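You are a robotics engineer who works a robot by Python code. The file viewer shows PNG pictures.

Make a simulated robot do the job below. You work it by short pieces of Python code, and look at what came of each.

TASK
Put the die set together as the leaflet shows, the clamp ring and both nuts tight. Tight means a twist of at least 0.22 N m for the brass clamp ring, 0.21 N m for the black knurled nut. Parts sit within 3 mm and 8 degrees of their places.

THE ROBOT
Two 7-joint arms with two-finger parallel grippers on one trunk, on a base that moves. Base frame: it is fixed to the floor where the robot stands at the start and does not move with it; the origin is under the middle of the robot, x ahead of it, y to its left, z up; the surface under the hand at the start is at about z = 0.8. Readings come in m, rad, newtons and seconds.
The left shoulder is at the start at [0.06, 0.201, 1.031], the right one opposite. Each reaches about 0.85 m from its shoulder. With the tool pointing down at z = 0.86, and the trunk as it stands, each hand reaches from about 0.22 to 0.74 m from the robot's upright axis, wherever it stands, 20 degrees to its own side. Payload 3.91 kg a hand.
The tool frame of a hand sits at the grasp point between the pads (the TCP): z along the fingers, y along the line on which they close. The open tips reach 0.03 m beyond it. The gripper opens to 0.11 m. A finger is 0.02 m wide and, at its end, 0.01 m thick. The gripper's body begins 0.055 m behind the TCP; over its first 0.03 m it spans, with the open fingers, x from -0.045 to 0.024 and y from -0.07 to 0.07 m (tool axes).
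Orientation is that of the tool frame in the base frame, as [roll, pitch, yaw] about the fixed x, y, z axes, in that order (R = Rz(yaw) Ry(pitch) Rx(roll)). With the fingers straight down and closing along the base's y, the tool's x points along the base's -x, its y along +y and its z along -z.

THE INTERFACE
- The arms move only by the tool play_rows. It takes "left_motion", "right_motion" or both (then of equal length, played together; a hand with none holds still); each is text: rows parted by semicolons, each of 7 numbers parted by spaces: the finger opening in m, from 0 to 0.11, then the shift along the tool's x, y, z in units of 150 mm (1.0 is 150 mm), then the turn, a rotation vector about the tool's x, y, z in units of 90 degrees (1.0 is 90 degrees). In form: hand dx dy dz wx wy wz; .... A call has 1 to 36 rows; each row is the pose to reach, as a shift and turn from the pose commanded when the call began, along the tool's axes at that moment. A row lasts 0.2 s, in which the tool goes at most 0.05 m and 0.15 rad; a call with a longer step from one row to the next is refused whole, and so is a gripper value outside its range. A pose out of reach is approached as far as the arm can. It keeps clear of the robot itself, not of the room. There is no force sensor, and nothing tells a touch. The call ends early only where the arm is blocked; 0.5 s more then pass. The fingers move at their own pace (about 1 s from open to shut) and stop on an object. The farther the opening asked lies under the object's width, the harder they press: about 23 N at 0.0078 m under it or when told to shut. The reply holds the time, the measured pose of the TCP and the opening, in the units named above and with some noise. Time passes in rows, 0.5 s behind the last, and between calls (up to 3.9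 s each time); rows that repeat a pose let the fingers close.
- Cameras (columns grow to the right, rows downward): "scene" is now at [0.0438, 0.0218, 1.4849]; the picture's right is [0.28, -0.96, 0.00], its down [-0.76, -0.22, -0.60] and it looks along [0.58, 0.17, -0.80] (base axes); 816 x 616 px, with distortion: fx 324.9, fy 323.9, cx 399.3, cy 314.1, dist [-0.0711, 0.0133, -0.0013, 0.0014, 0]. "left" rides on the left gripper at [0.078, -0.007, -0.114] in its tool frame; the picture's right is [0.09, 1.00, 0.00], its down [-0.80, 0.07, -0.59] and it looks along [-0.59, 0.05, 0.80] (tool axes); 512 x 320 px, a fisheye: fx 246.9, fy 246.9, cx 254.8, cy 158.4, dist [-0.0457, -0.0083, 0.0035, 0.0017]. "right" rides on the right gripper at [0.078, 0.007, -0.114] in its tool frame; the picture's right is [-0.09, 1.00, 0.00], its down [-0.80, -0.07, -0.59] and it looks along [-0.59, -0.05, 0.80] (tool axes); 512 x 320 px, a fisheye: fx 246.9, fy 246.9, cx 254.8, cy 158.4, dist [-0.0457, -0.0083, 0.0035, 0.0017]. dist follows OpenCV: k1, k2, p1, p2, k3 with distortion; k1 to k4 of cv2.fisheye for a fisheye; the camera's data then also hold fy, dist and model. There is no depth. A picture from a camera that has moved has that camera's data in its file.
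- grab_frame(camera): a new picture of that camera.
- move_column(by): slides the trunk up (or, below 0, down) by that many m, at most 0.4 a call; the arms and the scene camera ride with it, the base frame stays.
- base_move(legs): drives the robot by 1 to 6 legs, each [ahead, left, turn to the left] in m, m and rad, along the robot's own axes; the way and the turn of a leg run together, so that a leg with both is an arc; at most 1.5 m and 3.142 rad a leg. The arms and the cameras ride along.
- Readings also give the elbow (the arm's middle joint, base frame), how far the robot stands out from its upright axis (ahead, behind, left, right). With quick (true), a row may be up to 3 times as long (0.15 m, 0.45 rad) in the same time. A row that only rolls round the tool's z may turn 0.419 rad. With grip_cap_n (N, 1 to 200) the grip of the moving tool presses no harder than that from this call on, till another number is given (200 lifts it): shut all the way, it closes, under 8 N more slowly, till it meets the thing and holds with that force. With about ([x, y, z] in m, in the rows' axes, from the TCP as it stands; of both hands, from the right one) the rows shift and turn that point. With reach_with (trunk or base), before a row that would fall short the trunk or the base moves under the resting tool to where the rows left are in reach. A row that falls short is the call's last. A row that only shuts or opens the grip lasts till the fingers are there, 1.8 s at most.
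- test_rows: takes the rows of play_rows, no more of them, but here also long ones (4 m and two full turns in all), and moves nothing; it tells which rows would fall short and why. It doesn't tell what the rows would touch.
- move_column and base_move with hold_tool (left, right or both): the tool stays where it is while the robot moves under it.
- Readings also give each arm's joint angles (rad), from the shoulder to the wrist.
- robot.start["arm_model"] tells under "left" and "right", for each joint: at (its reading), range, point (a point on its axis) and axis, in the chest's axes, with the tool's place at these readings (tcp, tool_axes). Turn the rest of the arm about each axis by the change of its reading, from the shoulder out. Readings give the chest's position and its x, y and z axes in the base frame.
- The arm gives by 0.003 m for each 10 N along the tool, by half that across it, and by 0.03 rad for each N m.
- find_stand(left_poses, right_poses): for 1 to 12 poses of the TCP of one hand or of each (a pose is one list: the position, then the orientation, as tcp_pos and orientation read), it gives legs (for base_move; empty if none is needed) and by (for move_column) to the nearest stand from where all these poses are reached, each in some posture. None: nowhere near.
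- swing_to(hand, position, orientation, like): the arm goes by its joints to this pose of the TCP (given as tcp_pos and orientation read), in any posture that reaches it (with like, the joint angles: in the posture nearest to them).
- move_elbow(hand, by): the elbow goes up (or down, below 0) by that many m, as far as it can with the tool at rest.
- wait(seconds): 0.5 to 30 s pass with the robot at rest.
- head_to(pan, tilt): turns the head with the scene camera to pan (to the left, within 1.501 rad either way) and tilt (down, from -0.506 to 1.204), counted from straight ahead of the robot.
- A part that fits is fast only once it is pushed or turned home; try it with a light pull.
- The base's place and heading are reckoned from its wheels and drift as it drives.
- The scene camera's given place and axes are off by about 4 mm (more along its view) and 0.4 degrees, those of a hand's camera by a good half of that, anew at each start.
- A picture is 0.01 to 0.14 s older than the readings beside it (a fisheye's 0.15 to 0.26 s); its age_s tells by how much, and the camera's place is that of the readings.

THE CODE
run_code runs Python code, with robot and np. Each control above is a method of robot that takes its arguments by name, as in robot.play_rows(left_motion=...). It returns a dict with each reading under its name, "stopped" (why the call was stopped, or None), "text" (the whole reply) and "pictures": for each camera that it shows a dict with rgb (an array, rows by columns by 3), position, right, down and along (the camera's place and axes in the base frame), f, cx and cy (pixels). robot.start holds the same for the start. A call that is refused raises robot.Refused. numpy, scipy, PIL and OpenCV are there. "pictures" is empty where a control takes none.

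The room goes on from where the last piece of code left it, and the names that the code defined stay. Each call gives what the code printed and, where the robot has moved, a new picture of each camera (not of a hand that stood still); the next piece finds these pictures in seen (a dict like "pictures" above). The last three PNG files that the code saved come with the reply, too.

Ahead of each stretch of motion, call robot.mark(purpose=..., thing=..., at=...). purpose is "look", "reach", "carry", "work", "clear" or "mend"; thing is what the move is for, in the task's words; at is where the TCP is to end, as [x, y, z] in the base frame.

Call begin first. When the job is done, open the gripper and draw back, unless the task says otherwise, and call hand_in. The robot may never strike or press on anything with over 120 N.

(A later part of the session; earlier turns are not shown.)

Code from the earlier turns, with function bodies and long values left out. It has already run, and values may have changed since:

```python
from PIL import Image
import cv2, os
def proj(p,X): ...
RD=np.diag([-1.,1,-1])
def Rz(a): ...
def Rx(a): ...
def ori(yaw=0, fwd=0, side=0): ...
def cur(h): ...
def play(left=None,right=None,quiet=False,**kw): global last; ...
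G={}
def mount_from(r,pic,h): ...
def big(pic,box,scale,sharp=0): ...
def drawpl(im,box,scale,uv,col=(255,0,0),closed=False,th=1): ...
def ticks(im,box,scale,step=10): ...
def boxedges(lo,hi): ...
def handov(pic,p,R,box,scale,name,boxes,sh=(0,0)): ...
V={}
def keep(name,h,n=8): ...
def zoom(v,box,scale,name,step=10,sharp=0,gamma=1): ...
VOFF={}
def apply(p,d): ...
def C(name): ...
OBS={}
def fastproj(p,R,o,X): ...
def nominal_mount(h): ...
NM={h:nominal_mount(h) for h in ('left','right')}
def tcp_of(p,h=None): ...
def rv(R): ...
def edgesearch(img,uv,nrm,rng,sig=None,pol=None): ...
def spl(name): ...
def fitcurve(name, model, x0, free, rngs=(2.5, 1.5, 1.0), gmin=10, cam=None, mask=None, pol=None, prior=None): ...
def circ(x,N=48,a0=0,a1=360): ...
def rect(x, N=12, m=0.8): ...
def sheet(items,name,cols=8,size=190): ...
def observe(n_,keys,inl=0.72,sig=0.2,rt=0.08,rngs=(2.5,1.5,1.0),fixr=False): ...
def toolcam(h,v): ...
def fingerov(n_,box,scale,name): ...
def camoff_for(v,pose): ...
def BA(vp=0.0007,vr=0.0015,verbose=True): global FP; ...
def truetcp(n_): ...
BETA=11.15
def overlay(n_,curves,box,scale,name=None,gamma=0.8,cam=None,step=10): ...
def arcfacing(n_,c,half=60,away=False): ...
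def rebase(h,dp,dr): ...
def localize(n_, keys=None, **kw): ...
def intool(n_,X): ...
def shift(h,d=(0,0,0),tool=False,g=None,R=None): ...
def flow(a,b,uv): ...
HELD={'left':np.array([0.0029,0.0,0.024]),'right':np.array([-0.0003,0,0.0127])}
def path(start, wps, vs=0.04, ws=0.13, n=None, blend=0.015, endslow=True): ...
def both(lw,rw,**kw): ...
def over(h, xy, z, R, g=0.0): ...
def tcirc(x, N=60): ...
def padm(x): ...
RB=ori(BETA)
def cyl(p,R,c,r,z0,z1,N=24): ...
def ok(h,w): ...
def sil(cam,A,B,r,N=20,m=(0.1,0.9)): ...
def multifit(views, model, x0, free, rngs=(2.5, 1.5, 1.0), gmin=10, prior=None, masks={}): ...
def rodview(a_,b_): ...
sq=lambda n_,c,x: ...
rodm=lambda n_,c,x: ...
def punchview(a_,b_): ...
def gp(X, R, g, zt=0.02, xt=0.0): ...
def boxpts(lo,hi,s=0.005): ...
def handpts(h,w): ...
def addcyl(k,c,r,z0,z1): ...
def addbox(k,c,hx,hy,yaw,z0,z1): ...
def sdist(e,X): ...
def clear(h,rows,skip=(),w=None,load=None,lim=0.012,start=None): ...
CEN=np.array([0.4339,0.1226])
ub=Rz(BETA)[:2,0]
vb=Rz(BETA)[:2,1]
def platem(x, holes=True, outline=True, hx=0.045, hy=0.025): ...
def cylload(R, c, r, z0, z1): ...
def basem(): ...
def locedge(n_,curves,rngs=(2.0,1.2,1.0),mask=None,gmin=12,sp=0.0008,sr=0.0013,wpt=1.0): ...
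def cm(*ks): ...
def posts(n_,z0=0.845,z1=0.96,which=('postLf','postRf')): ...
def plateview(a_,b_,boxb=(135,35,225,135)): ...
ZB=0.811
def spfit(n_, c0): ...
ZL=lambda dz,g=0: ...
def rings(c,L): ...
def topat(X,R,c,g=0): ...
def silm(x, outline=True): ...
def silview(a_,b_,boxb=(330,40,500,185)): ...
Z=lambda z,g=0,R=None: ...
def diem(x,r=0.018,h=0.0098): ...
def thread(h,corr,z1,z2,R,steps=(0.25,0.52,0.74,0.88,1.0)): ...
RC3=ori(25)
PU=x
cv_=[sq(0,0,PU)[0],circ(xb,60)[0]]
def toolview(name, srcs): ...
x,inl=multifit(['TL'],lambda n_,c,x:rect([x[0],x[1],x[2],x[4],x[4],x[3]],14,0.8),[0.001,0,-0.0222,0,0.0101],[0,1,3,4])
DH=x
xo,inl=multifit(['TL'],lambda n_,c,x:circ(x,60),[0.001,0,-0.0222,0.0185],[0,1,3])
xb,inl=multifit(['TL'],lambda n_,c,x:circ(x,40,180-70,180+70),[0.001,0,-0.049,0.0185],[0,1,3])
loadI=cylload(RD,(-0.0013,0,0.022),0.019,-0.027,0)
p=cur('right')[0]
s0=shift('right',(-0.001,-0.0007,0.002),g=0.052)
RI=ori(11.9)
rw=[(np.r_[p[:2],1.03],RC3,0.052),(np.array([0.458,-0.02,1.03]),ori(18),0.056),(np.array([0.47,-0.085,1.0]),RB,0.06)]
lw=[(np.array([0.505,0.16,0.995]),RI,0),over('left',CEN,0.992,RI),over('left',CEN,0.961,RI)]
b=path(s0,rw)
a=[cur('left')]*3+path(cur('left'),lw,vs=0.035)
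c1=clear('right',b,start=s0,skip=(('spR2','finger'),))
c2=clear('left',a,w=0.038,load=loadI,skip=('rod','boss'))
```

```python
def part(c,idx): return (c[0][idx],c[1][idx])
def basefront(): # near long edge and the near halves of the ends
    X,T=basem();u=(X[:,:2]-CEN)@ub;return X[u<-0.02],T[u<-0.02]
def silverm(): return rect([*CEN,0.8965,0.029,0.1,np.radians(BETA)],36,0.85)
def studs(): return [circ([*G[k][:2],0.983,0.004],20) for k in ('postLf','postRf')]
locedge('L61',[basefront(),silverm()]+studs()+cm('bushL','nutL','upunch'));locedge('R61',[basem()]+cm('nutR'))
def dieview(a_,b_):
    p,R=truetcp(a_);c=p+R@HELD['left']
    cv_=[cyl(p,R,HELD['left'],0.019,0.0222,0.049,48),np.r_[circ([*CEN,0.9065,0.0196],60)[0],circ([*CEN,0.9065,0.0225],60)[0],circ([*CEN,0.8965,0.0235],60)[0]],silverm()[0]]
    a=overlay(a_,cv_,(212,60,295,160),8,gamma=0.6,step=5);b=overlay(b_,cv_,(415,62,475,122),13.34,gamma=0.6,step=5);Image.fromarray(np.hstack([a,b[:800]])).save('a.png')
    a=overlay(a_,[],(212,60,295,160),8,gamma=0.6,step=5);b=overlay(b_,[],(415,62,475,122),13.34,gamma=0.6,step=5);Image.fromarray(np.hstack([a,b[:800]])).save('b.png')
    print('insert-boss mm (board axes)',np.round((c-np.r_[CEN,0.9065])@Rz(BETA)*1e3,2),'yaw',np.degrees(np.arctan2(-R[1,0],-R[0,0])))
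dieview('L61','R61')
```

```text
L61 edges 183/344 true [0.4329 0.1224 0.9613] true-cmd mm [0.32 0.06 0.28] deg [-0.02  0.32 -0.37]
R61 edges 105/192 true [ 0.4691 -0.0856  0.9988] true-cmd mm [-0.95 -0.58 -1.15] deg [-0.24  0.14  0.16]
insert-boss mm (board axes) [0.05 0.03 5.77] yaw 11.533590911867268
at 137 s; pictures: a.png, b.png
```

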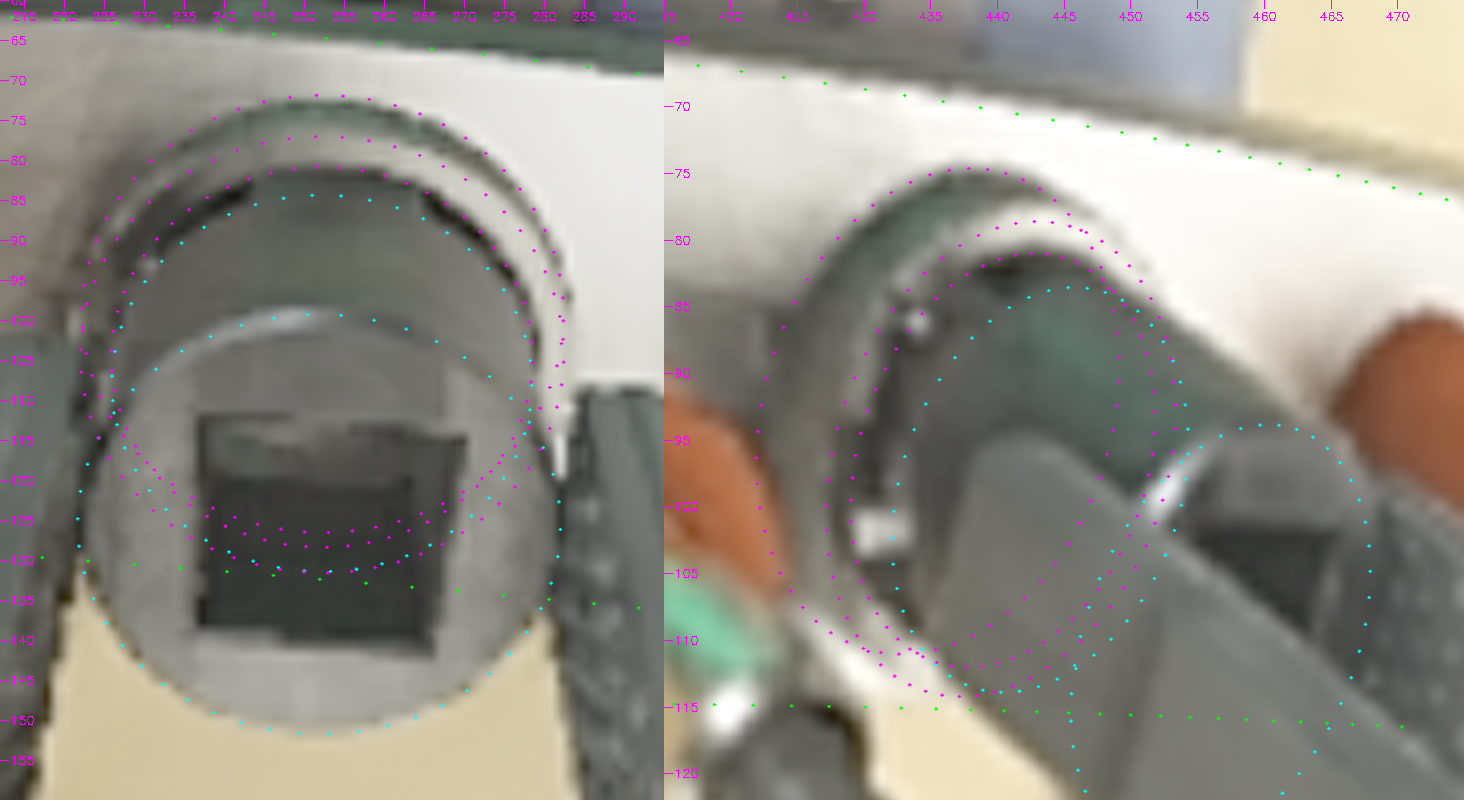

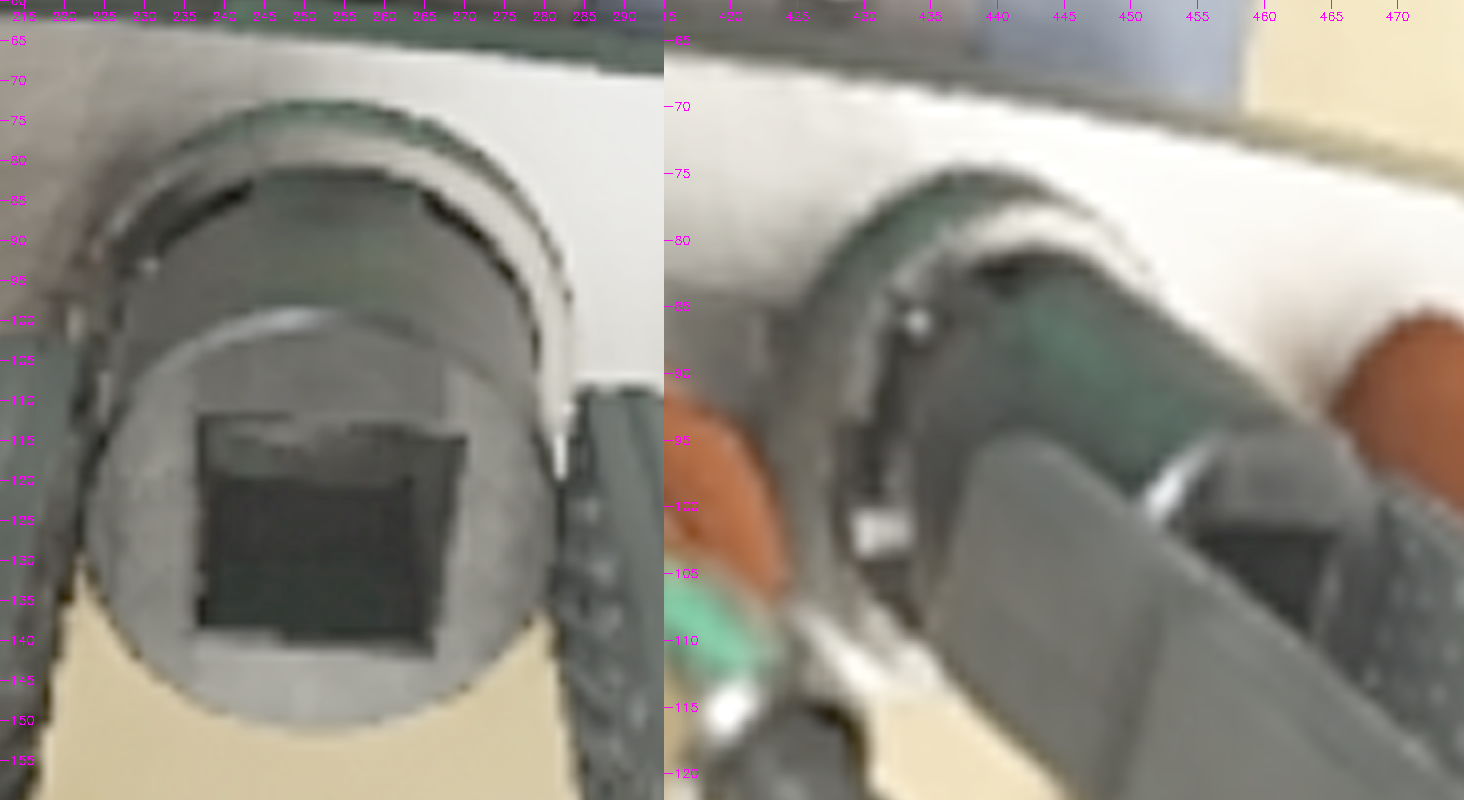

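```python
p=cur('left')[0]+np.r_[0.0002*vb,0]
Z=lambda z,g=0,R=None:(np.r_[p[:2],z],RI if R is None else R,g)
robot.mark(purpose='carry',thing='die insert',at=[float(p[0]),float(p[1]),0.936])
r=play(left=[Z(z) for z in (0.9585,0.956,0.954,0.952)]);keep('L62','left');keep('R62','right')
locedge('L62',[basefront(),silverm()]+studs()+cm('bushL','nutL','upunch'));locedge('R62',[basem()]+cm('nutR'));dieview('L62','R62')
```

```text
left t=138.3 pos [0.4336 0.1237 0.9527] err mm [1.  1.2 0.7] rot err deg [-0.02  0.29 -0.41] w 0.0373 q [ 0.03  0.52  0.44  1.82 -0.62  1.09  0.94]
L62 edges 181/344 true [0.4335 0.1227 0.9536] true-cmd mm [0.88 0.21 1.6 ] deg [-0.01  0.23 -0.38]
R62 edges 106/192 true [ 0.4691 -0.0854  0.9991] true-cmd mm [-0.95 -0.38 -0.86] deg [-0.21  0.15  0.18]
insert-boss mm (board axes) [ 0.7   0.26 -1.9 ] yaw 11.518176723763212
at 138 s; pictures: scene, left, a.png, b.png
```

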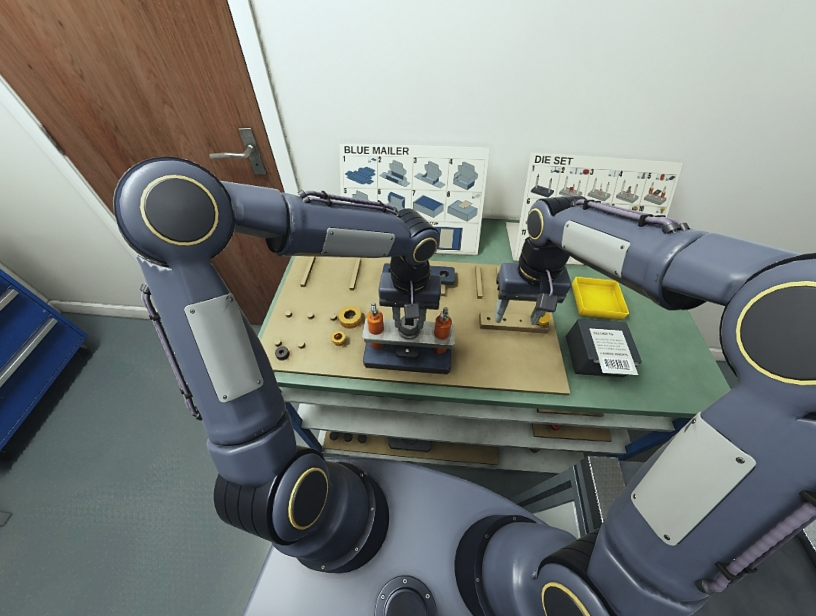

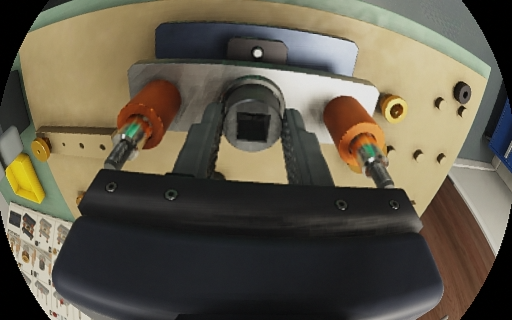

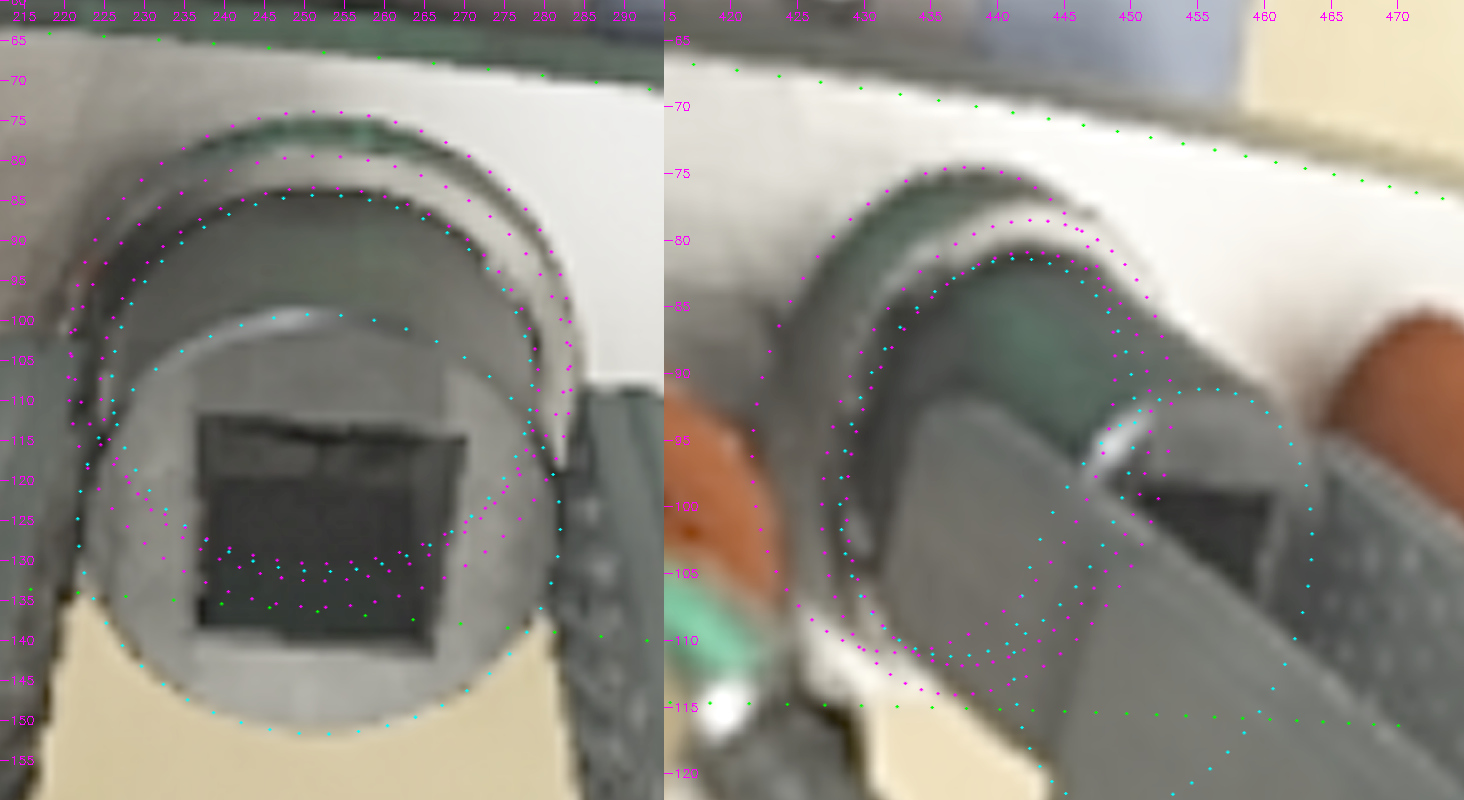

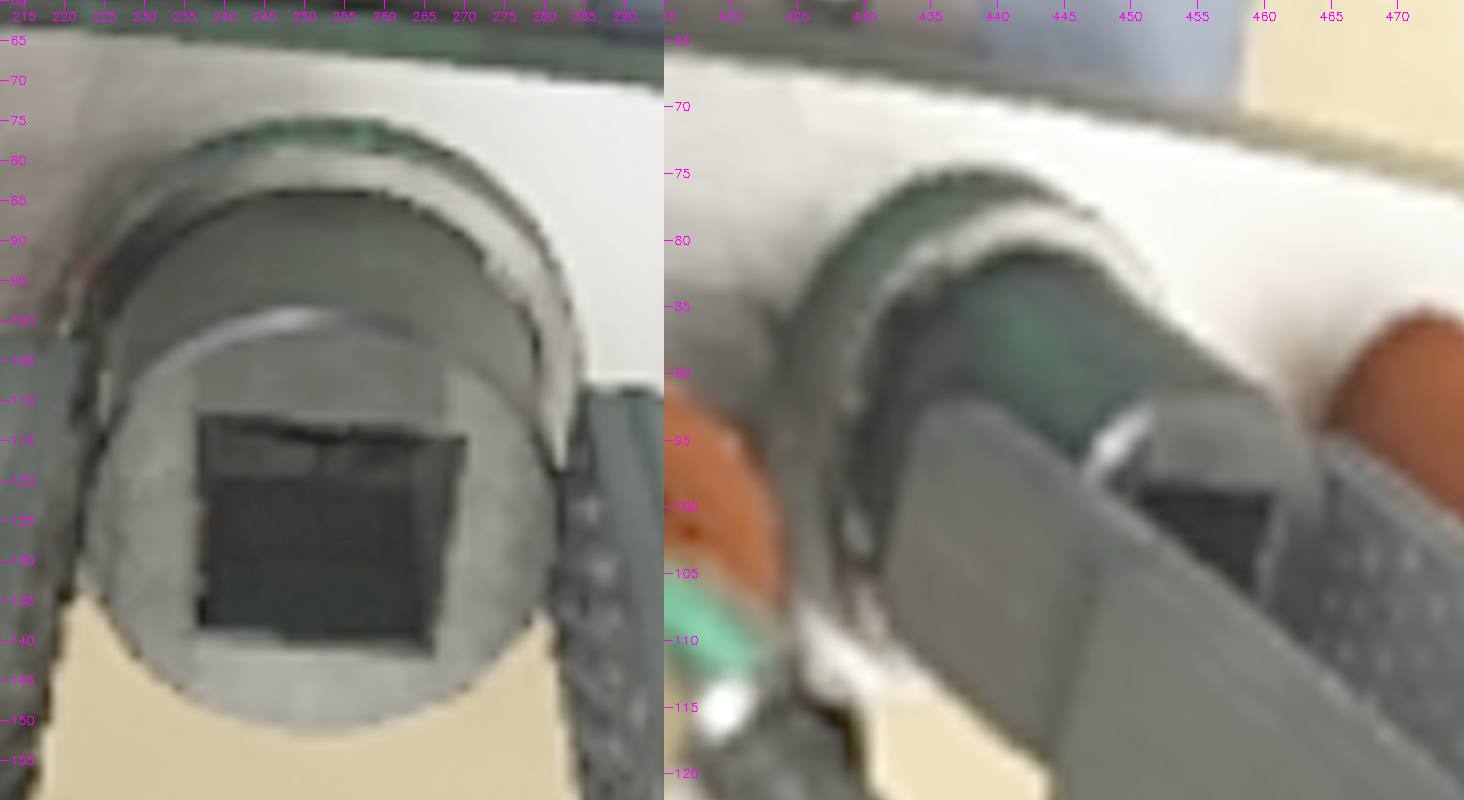

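```python
p=p+np.r_[-0.0005*ub,0]
r=play(left=[Z(z) for z in (0.950,0.9475,0.945,0.943)])
if r['left_tcp_pos'][2]-0.943<0.0032:
    r=play(left=[Z(z) for z in (0.940,0.937,0.935)])
keep('L63','left');keep('R63','right')
locedge('L63',[basefront(),silverm()]+studs()+cm('bushL','nutL','upunch'));locedge('R63',[basem()]+cm('nutR'));dieview('L63','R63')
```

```text
left t=139.3 pos [0.4327 0.1223 0.9471] err mm [ 0.6 -0.1  4.1] rot err deg [ 0.21 -0.01 -0.29] w 0.0373 q [ 0.03  0.53  0.44  1.82 -0.63  1.07  0.95]
L63 edges 196/344 true [0.4332 0.1224 0.9459] true-cmd mm [ 1.14 -0.03  2.86] deg [ 0.21 -0.01 -0.34]
R63 edges 100/192 true [ 0.469  -0.0853  0.9993] true-cmd mm [-1.03 -0.27 -0.71] deg [-0.22  0.13  0.19]
insert-boss mm (board axes) [ 0.66  0.12 -9.64] yaw 11.55983353386744
at 139 s; pictures: scene, left, a.png, b.png
```

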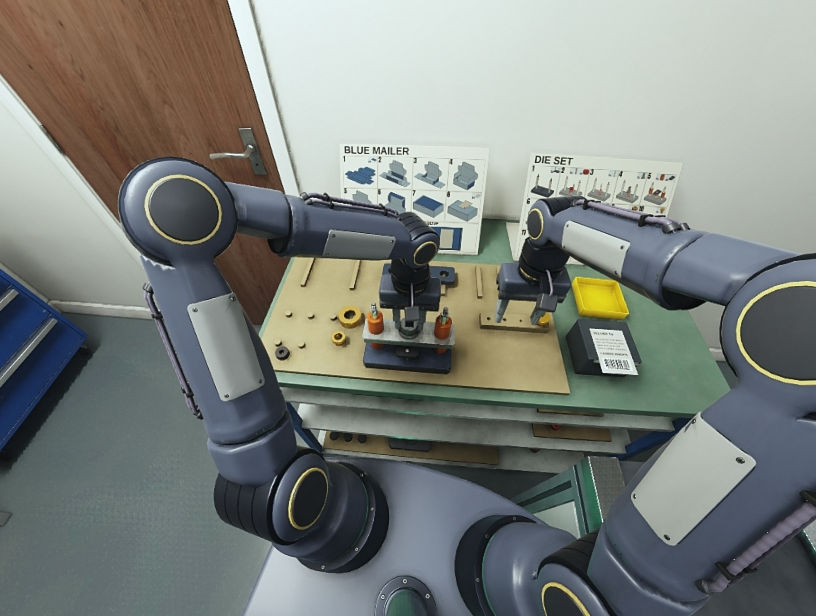

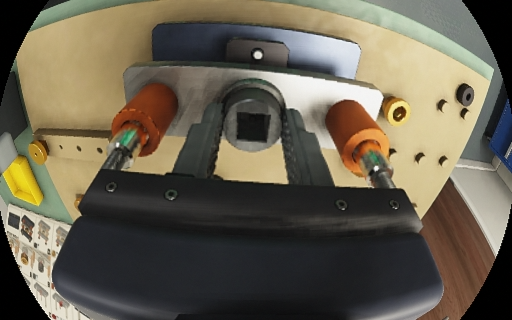

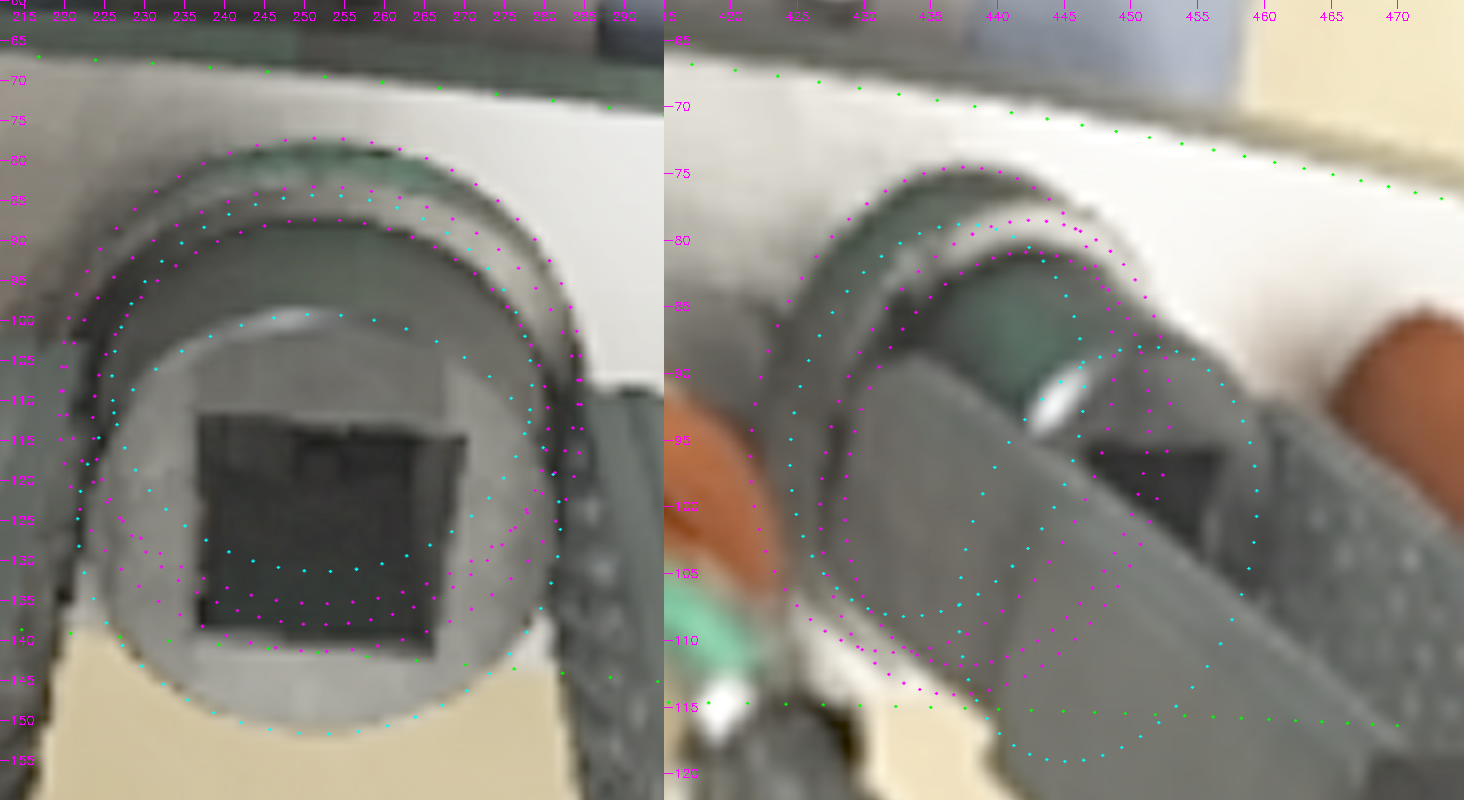

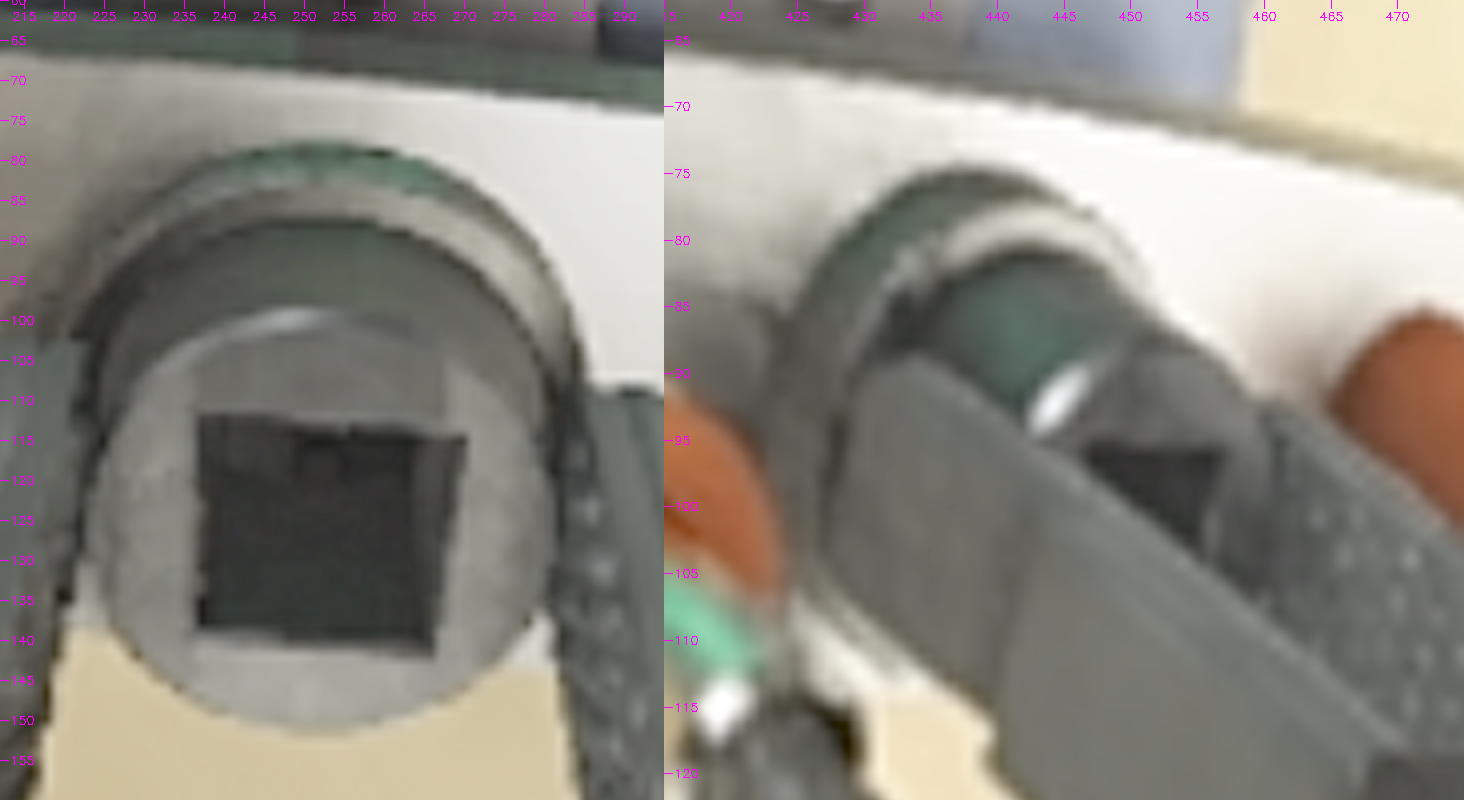

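```python
def W(du,dv,z,dy=0): return (np.r_[p[:2]+du*1e-3*ub+dv*1e-3*vb,z],ori(11.9+dy),0)
r=play(left=[W(-0.5,0,0.9468),W(-1.0,0.3,0.946,1.5),W(-0.6,0.7,0.9448,0),W(-0.6,-0.6,0.944,-1.5),W(-0.4,0,0.9425,0)])
keep('L64','left');keep('R64','right')
locedge('L64',[basefront(),silverm()]+studs()+cm('bushL','nutL','upunch'));locedge('R64',[basem()]+cm('nutR'));dieview('L64','R64')
```

```text
left t=140.7 pos [0.4326 0.1228 0.9439] err mm [0.9 0.4 1.4] rot err deg [ 0.14 -0.21 -0.01] w 0.0373 q [ 0.02  0.52  0.43  1.83 -0.64  1.05  0.96]
L64 edges 131/344 true [0.4329 0.1227 0.9435] true-cmd mm [1.17 0.35 1.03] deg [ 0.16 -0.24 -0.03]
R64 edges 111/192 true [ 0.4692 -0.0852  0.9993] true-cmd mm [-0.83 -0.2  -0.73] deg [-0.28  0.13  0.18]
insert-boss mm (board axes) [  0.54   0.42 -11.97] yaw 11.86627891481944
at 141 s; pictures: scene, a.png, b.png
```

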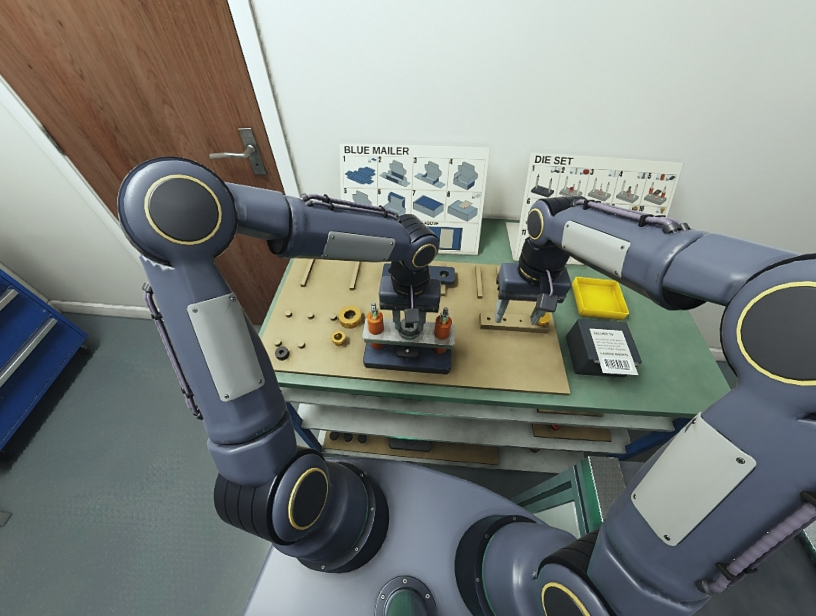

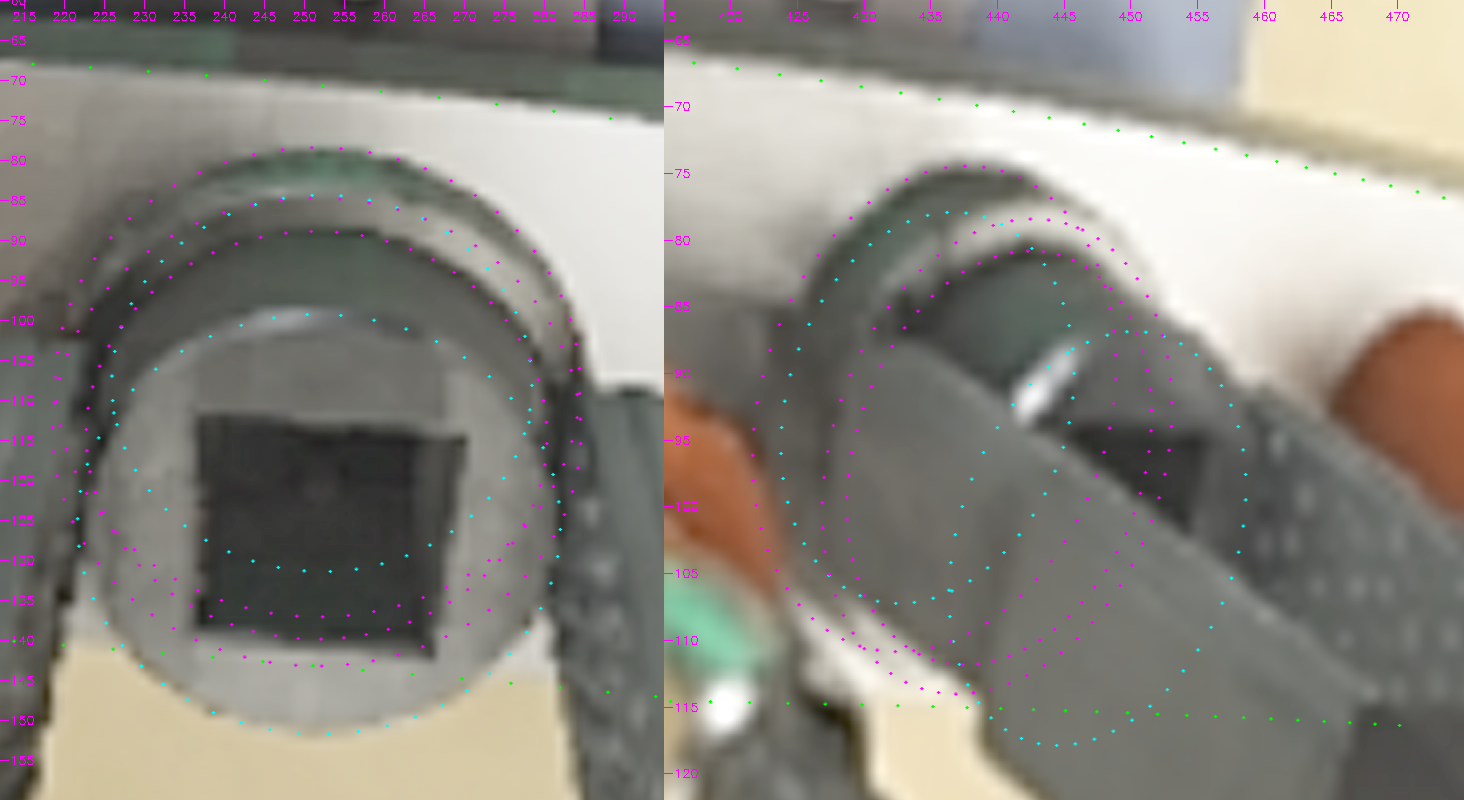

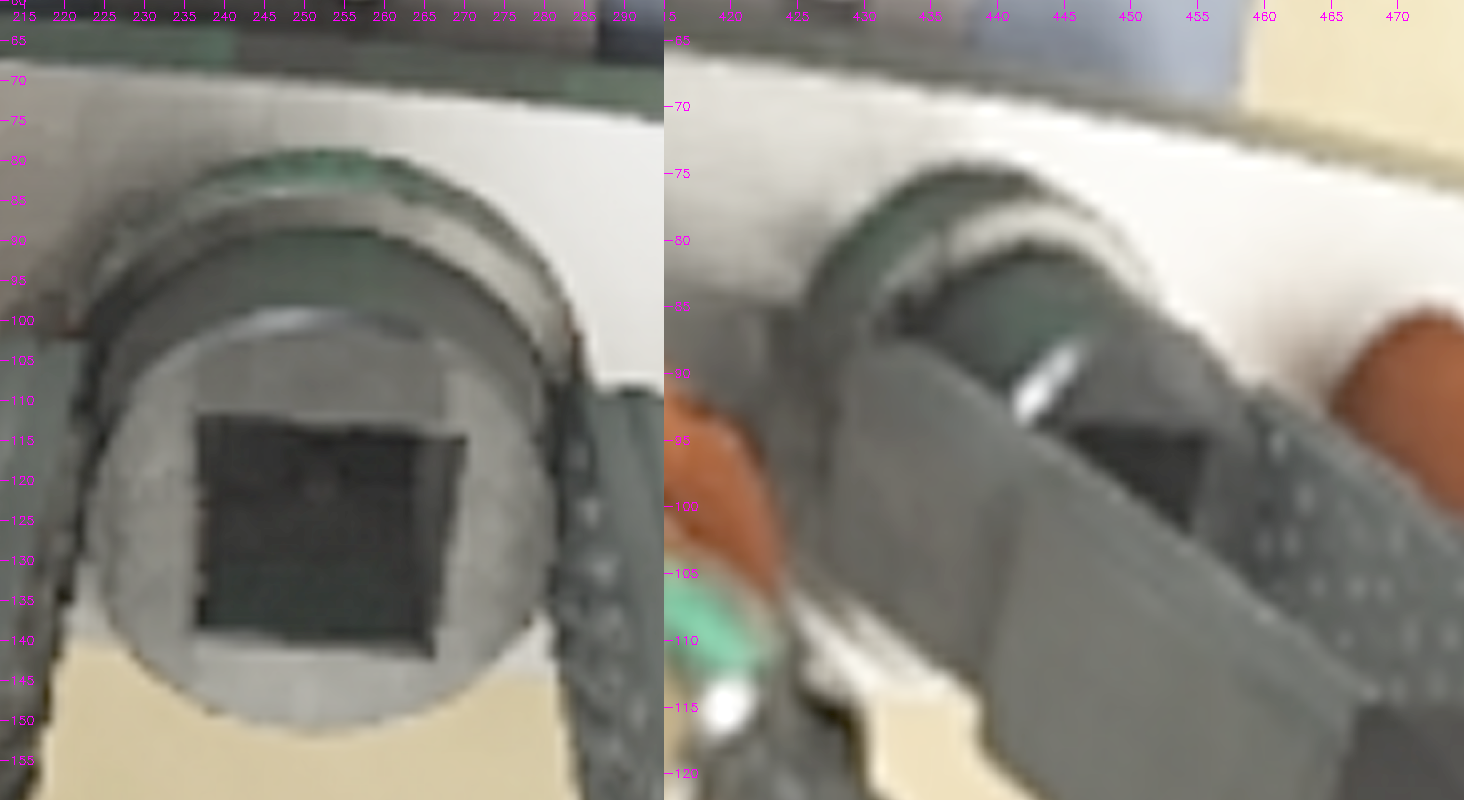

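```python
r=play(left=[W(0,0,z) for z in (0.940,0.9375,0.935,0.9335)])
keep('L65','left');keep('R65','right')
locedge('L65',[basefront(),silverm()]+studs()+cm('bushL','nutL','upunch'));locedge('R65',[basem()]+cm('nutR'));dieview('L65','R65')
```

```text
left t=141.5 pos [0.4337 0.1217 0.9382] err mm [ 1.6 -0.7  4.7] rot err deg [ 0.05 -0.05  0.05] w 0.0373 q [ 0.02  0.54  0.42  1.84 -0.64  1.04  0.96]
L65 edges 188/344 true [0.4333 0.1226 0.9369] true-cmd mm [1.22 0.17 3.43] deg [ 0.12 -0.05  0.04]
R65 edges 107/192 true [ 0.469  -0.0852  0.9996] true-cmd mm [-1.04 -0.2  -0.41] deg [-0.27  0.12  0.18]
insert-boss mm (board axes) [  0.79   0.22 -18.57] yaw 11.939366248396874
at 142 s; pictures: scene, left, a.png, b.png
```

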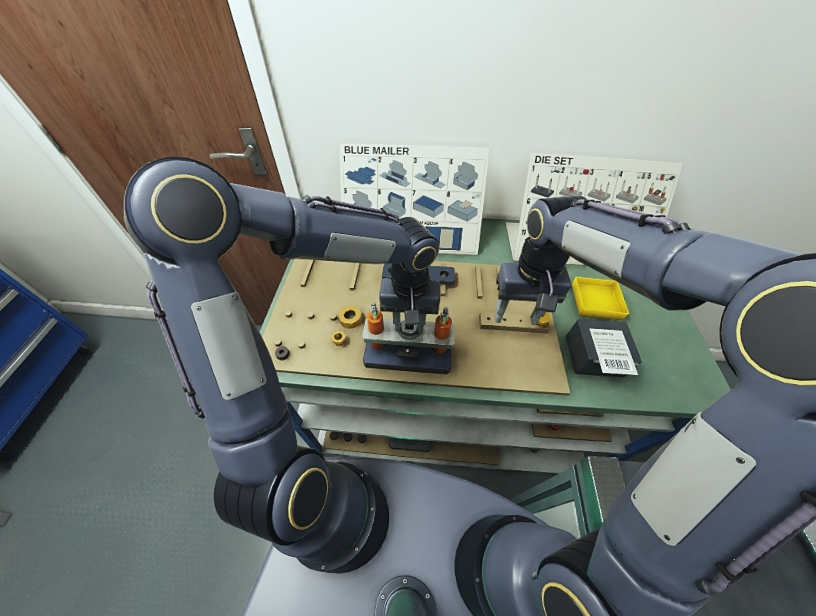

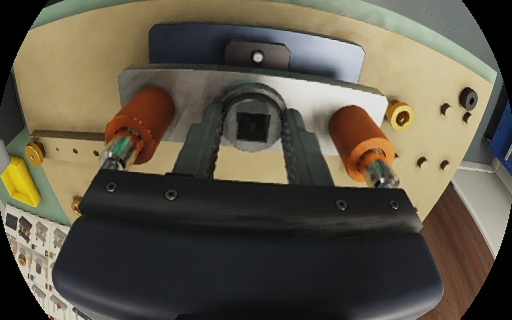

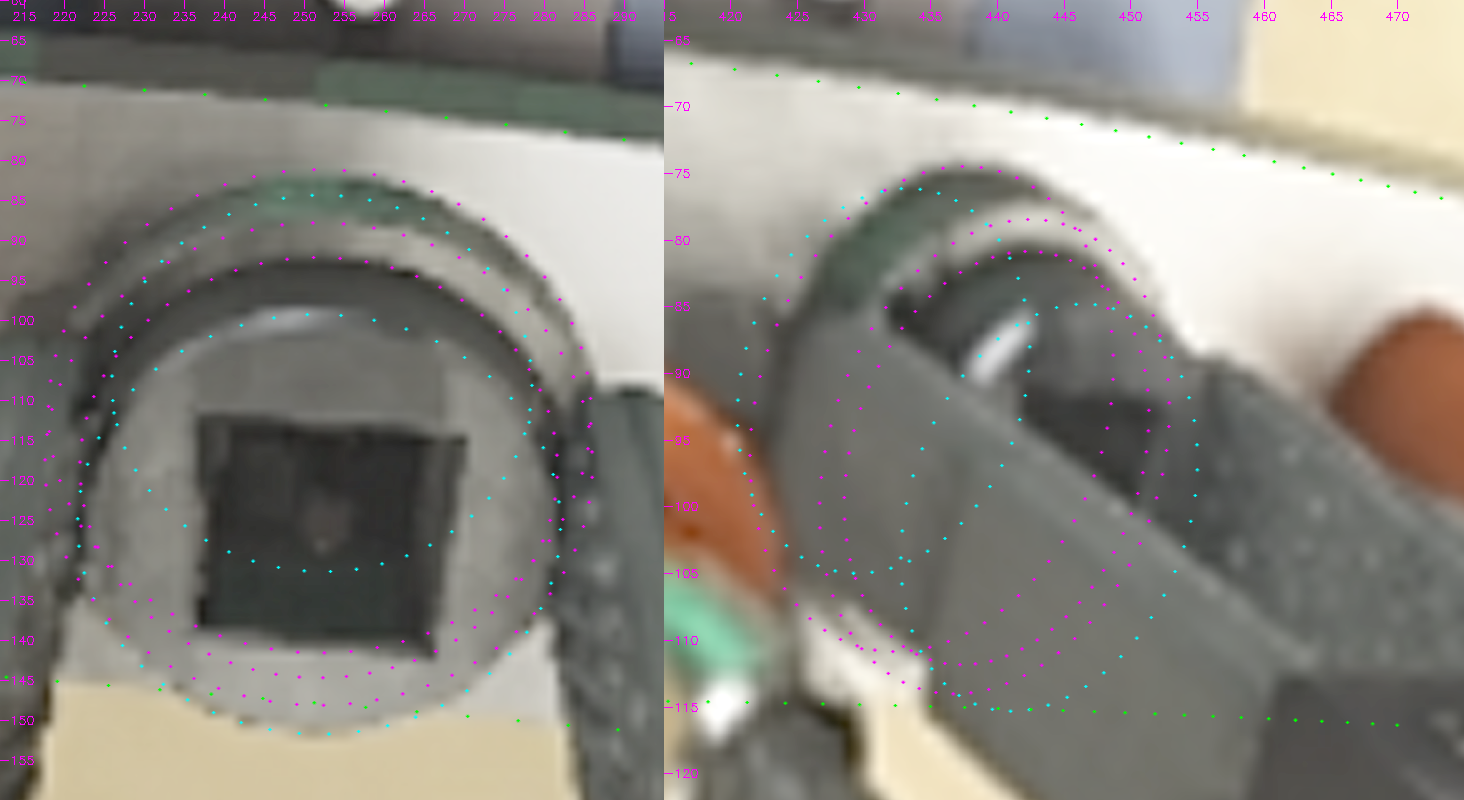

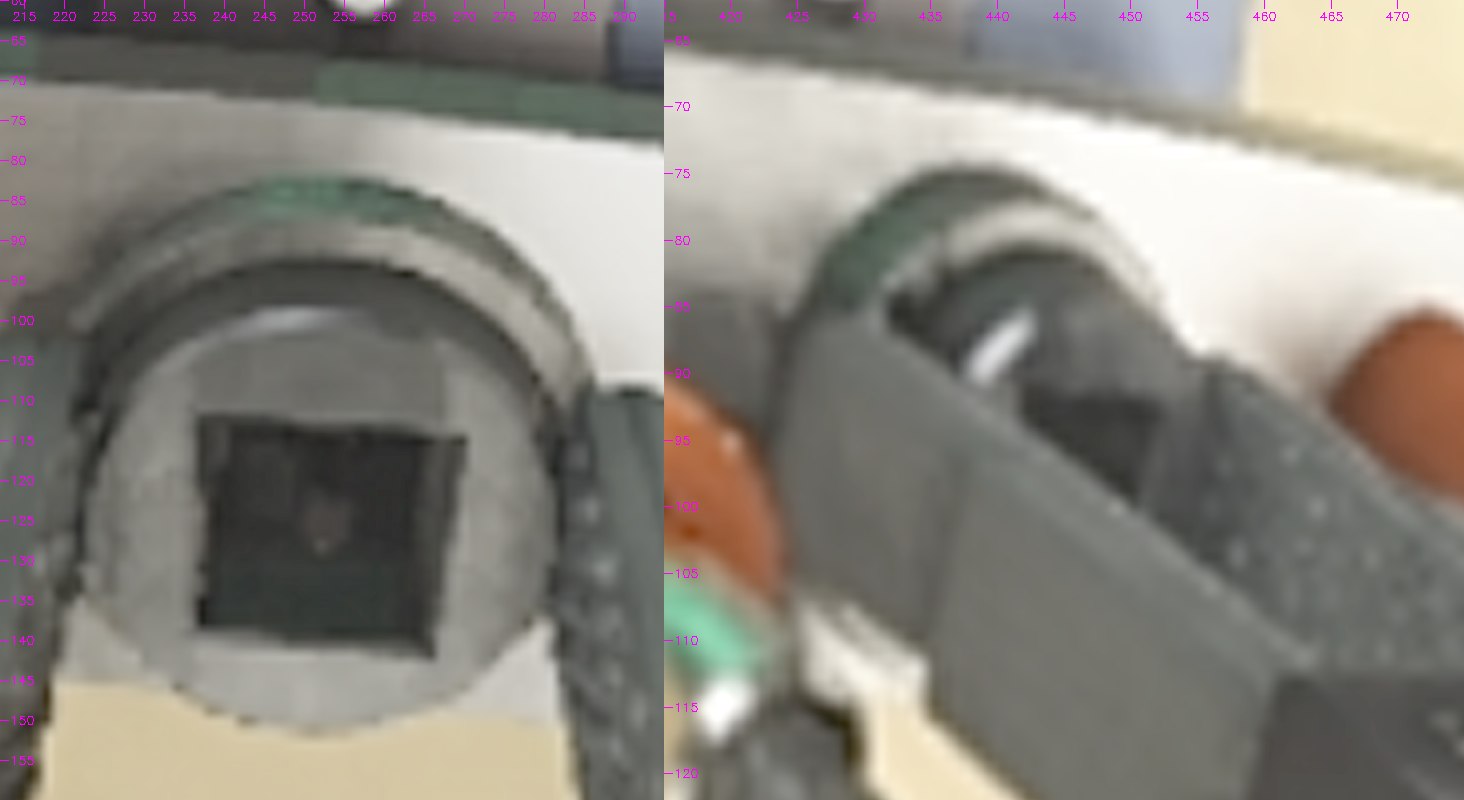

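```python
U=G['upunch'];tl=[]
for n_ in ('R42','R22','R23','R26','R27','R41','R40','R56','L32','L61','L65','R59'):
    uv=proj(C(n_),U+[0,0,-0.015]);box=(uv[0]-22,uv[1]-22,uv[0]+22,uv[1]+22)
    im=big(V[n_],box,8,0.5)[:350,:350];im=np.ascontiguousarray((255*(im/255.)**0.6).astype(np.uint8));cv2.putText(im,n_,(5,20),0,0.7,(255,0,255),2);tl.append(im)
Image.fromarray(np.vstack([np.hstack(tl[i:i+4]) for i in (0,4,8)])).save('a.png')
a_=overlay('L54',[circ([*G['ring'],0.028])[0],circ([*G['ring'][:2],ZB,0.028])[0]],(95,10,205,120),6.5);b_=overlay('L36',[circ([*G['ring'],0.028])[0],circ([*G['ring'][:2],ZB,0.028])[0]],(0,10,110,120),6.5);Image.fromarray(np.hstack([a_,b_])).save('b.png')
```

```text
at 142 s; pictures: a.png, b.png
```

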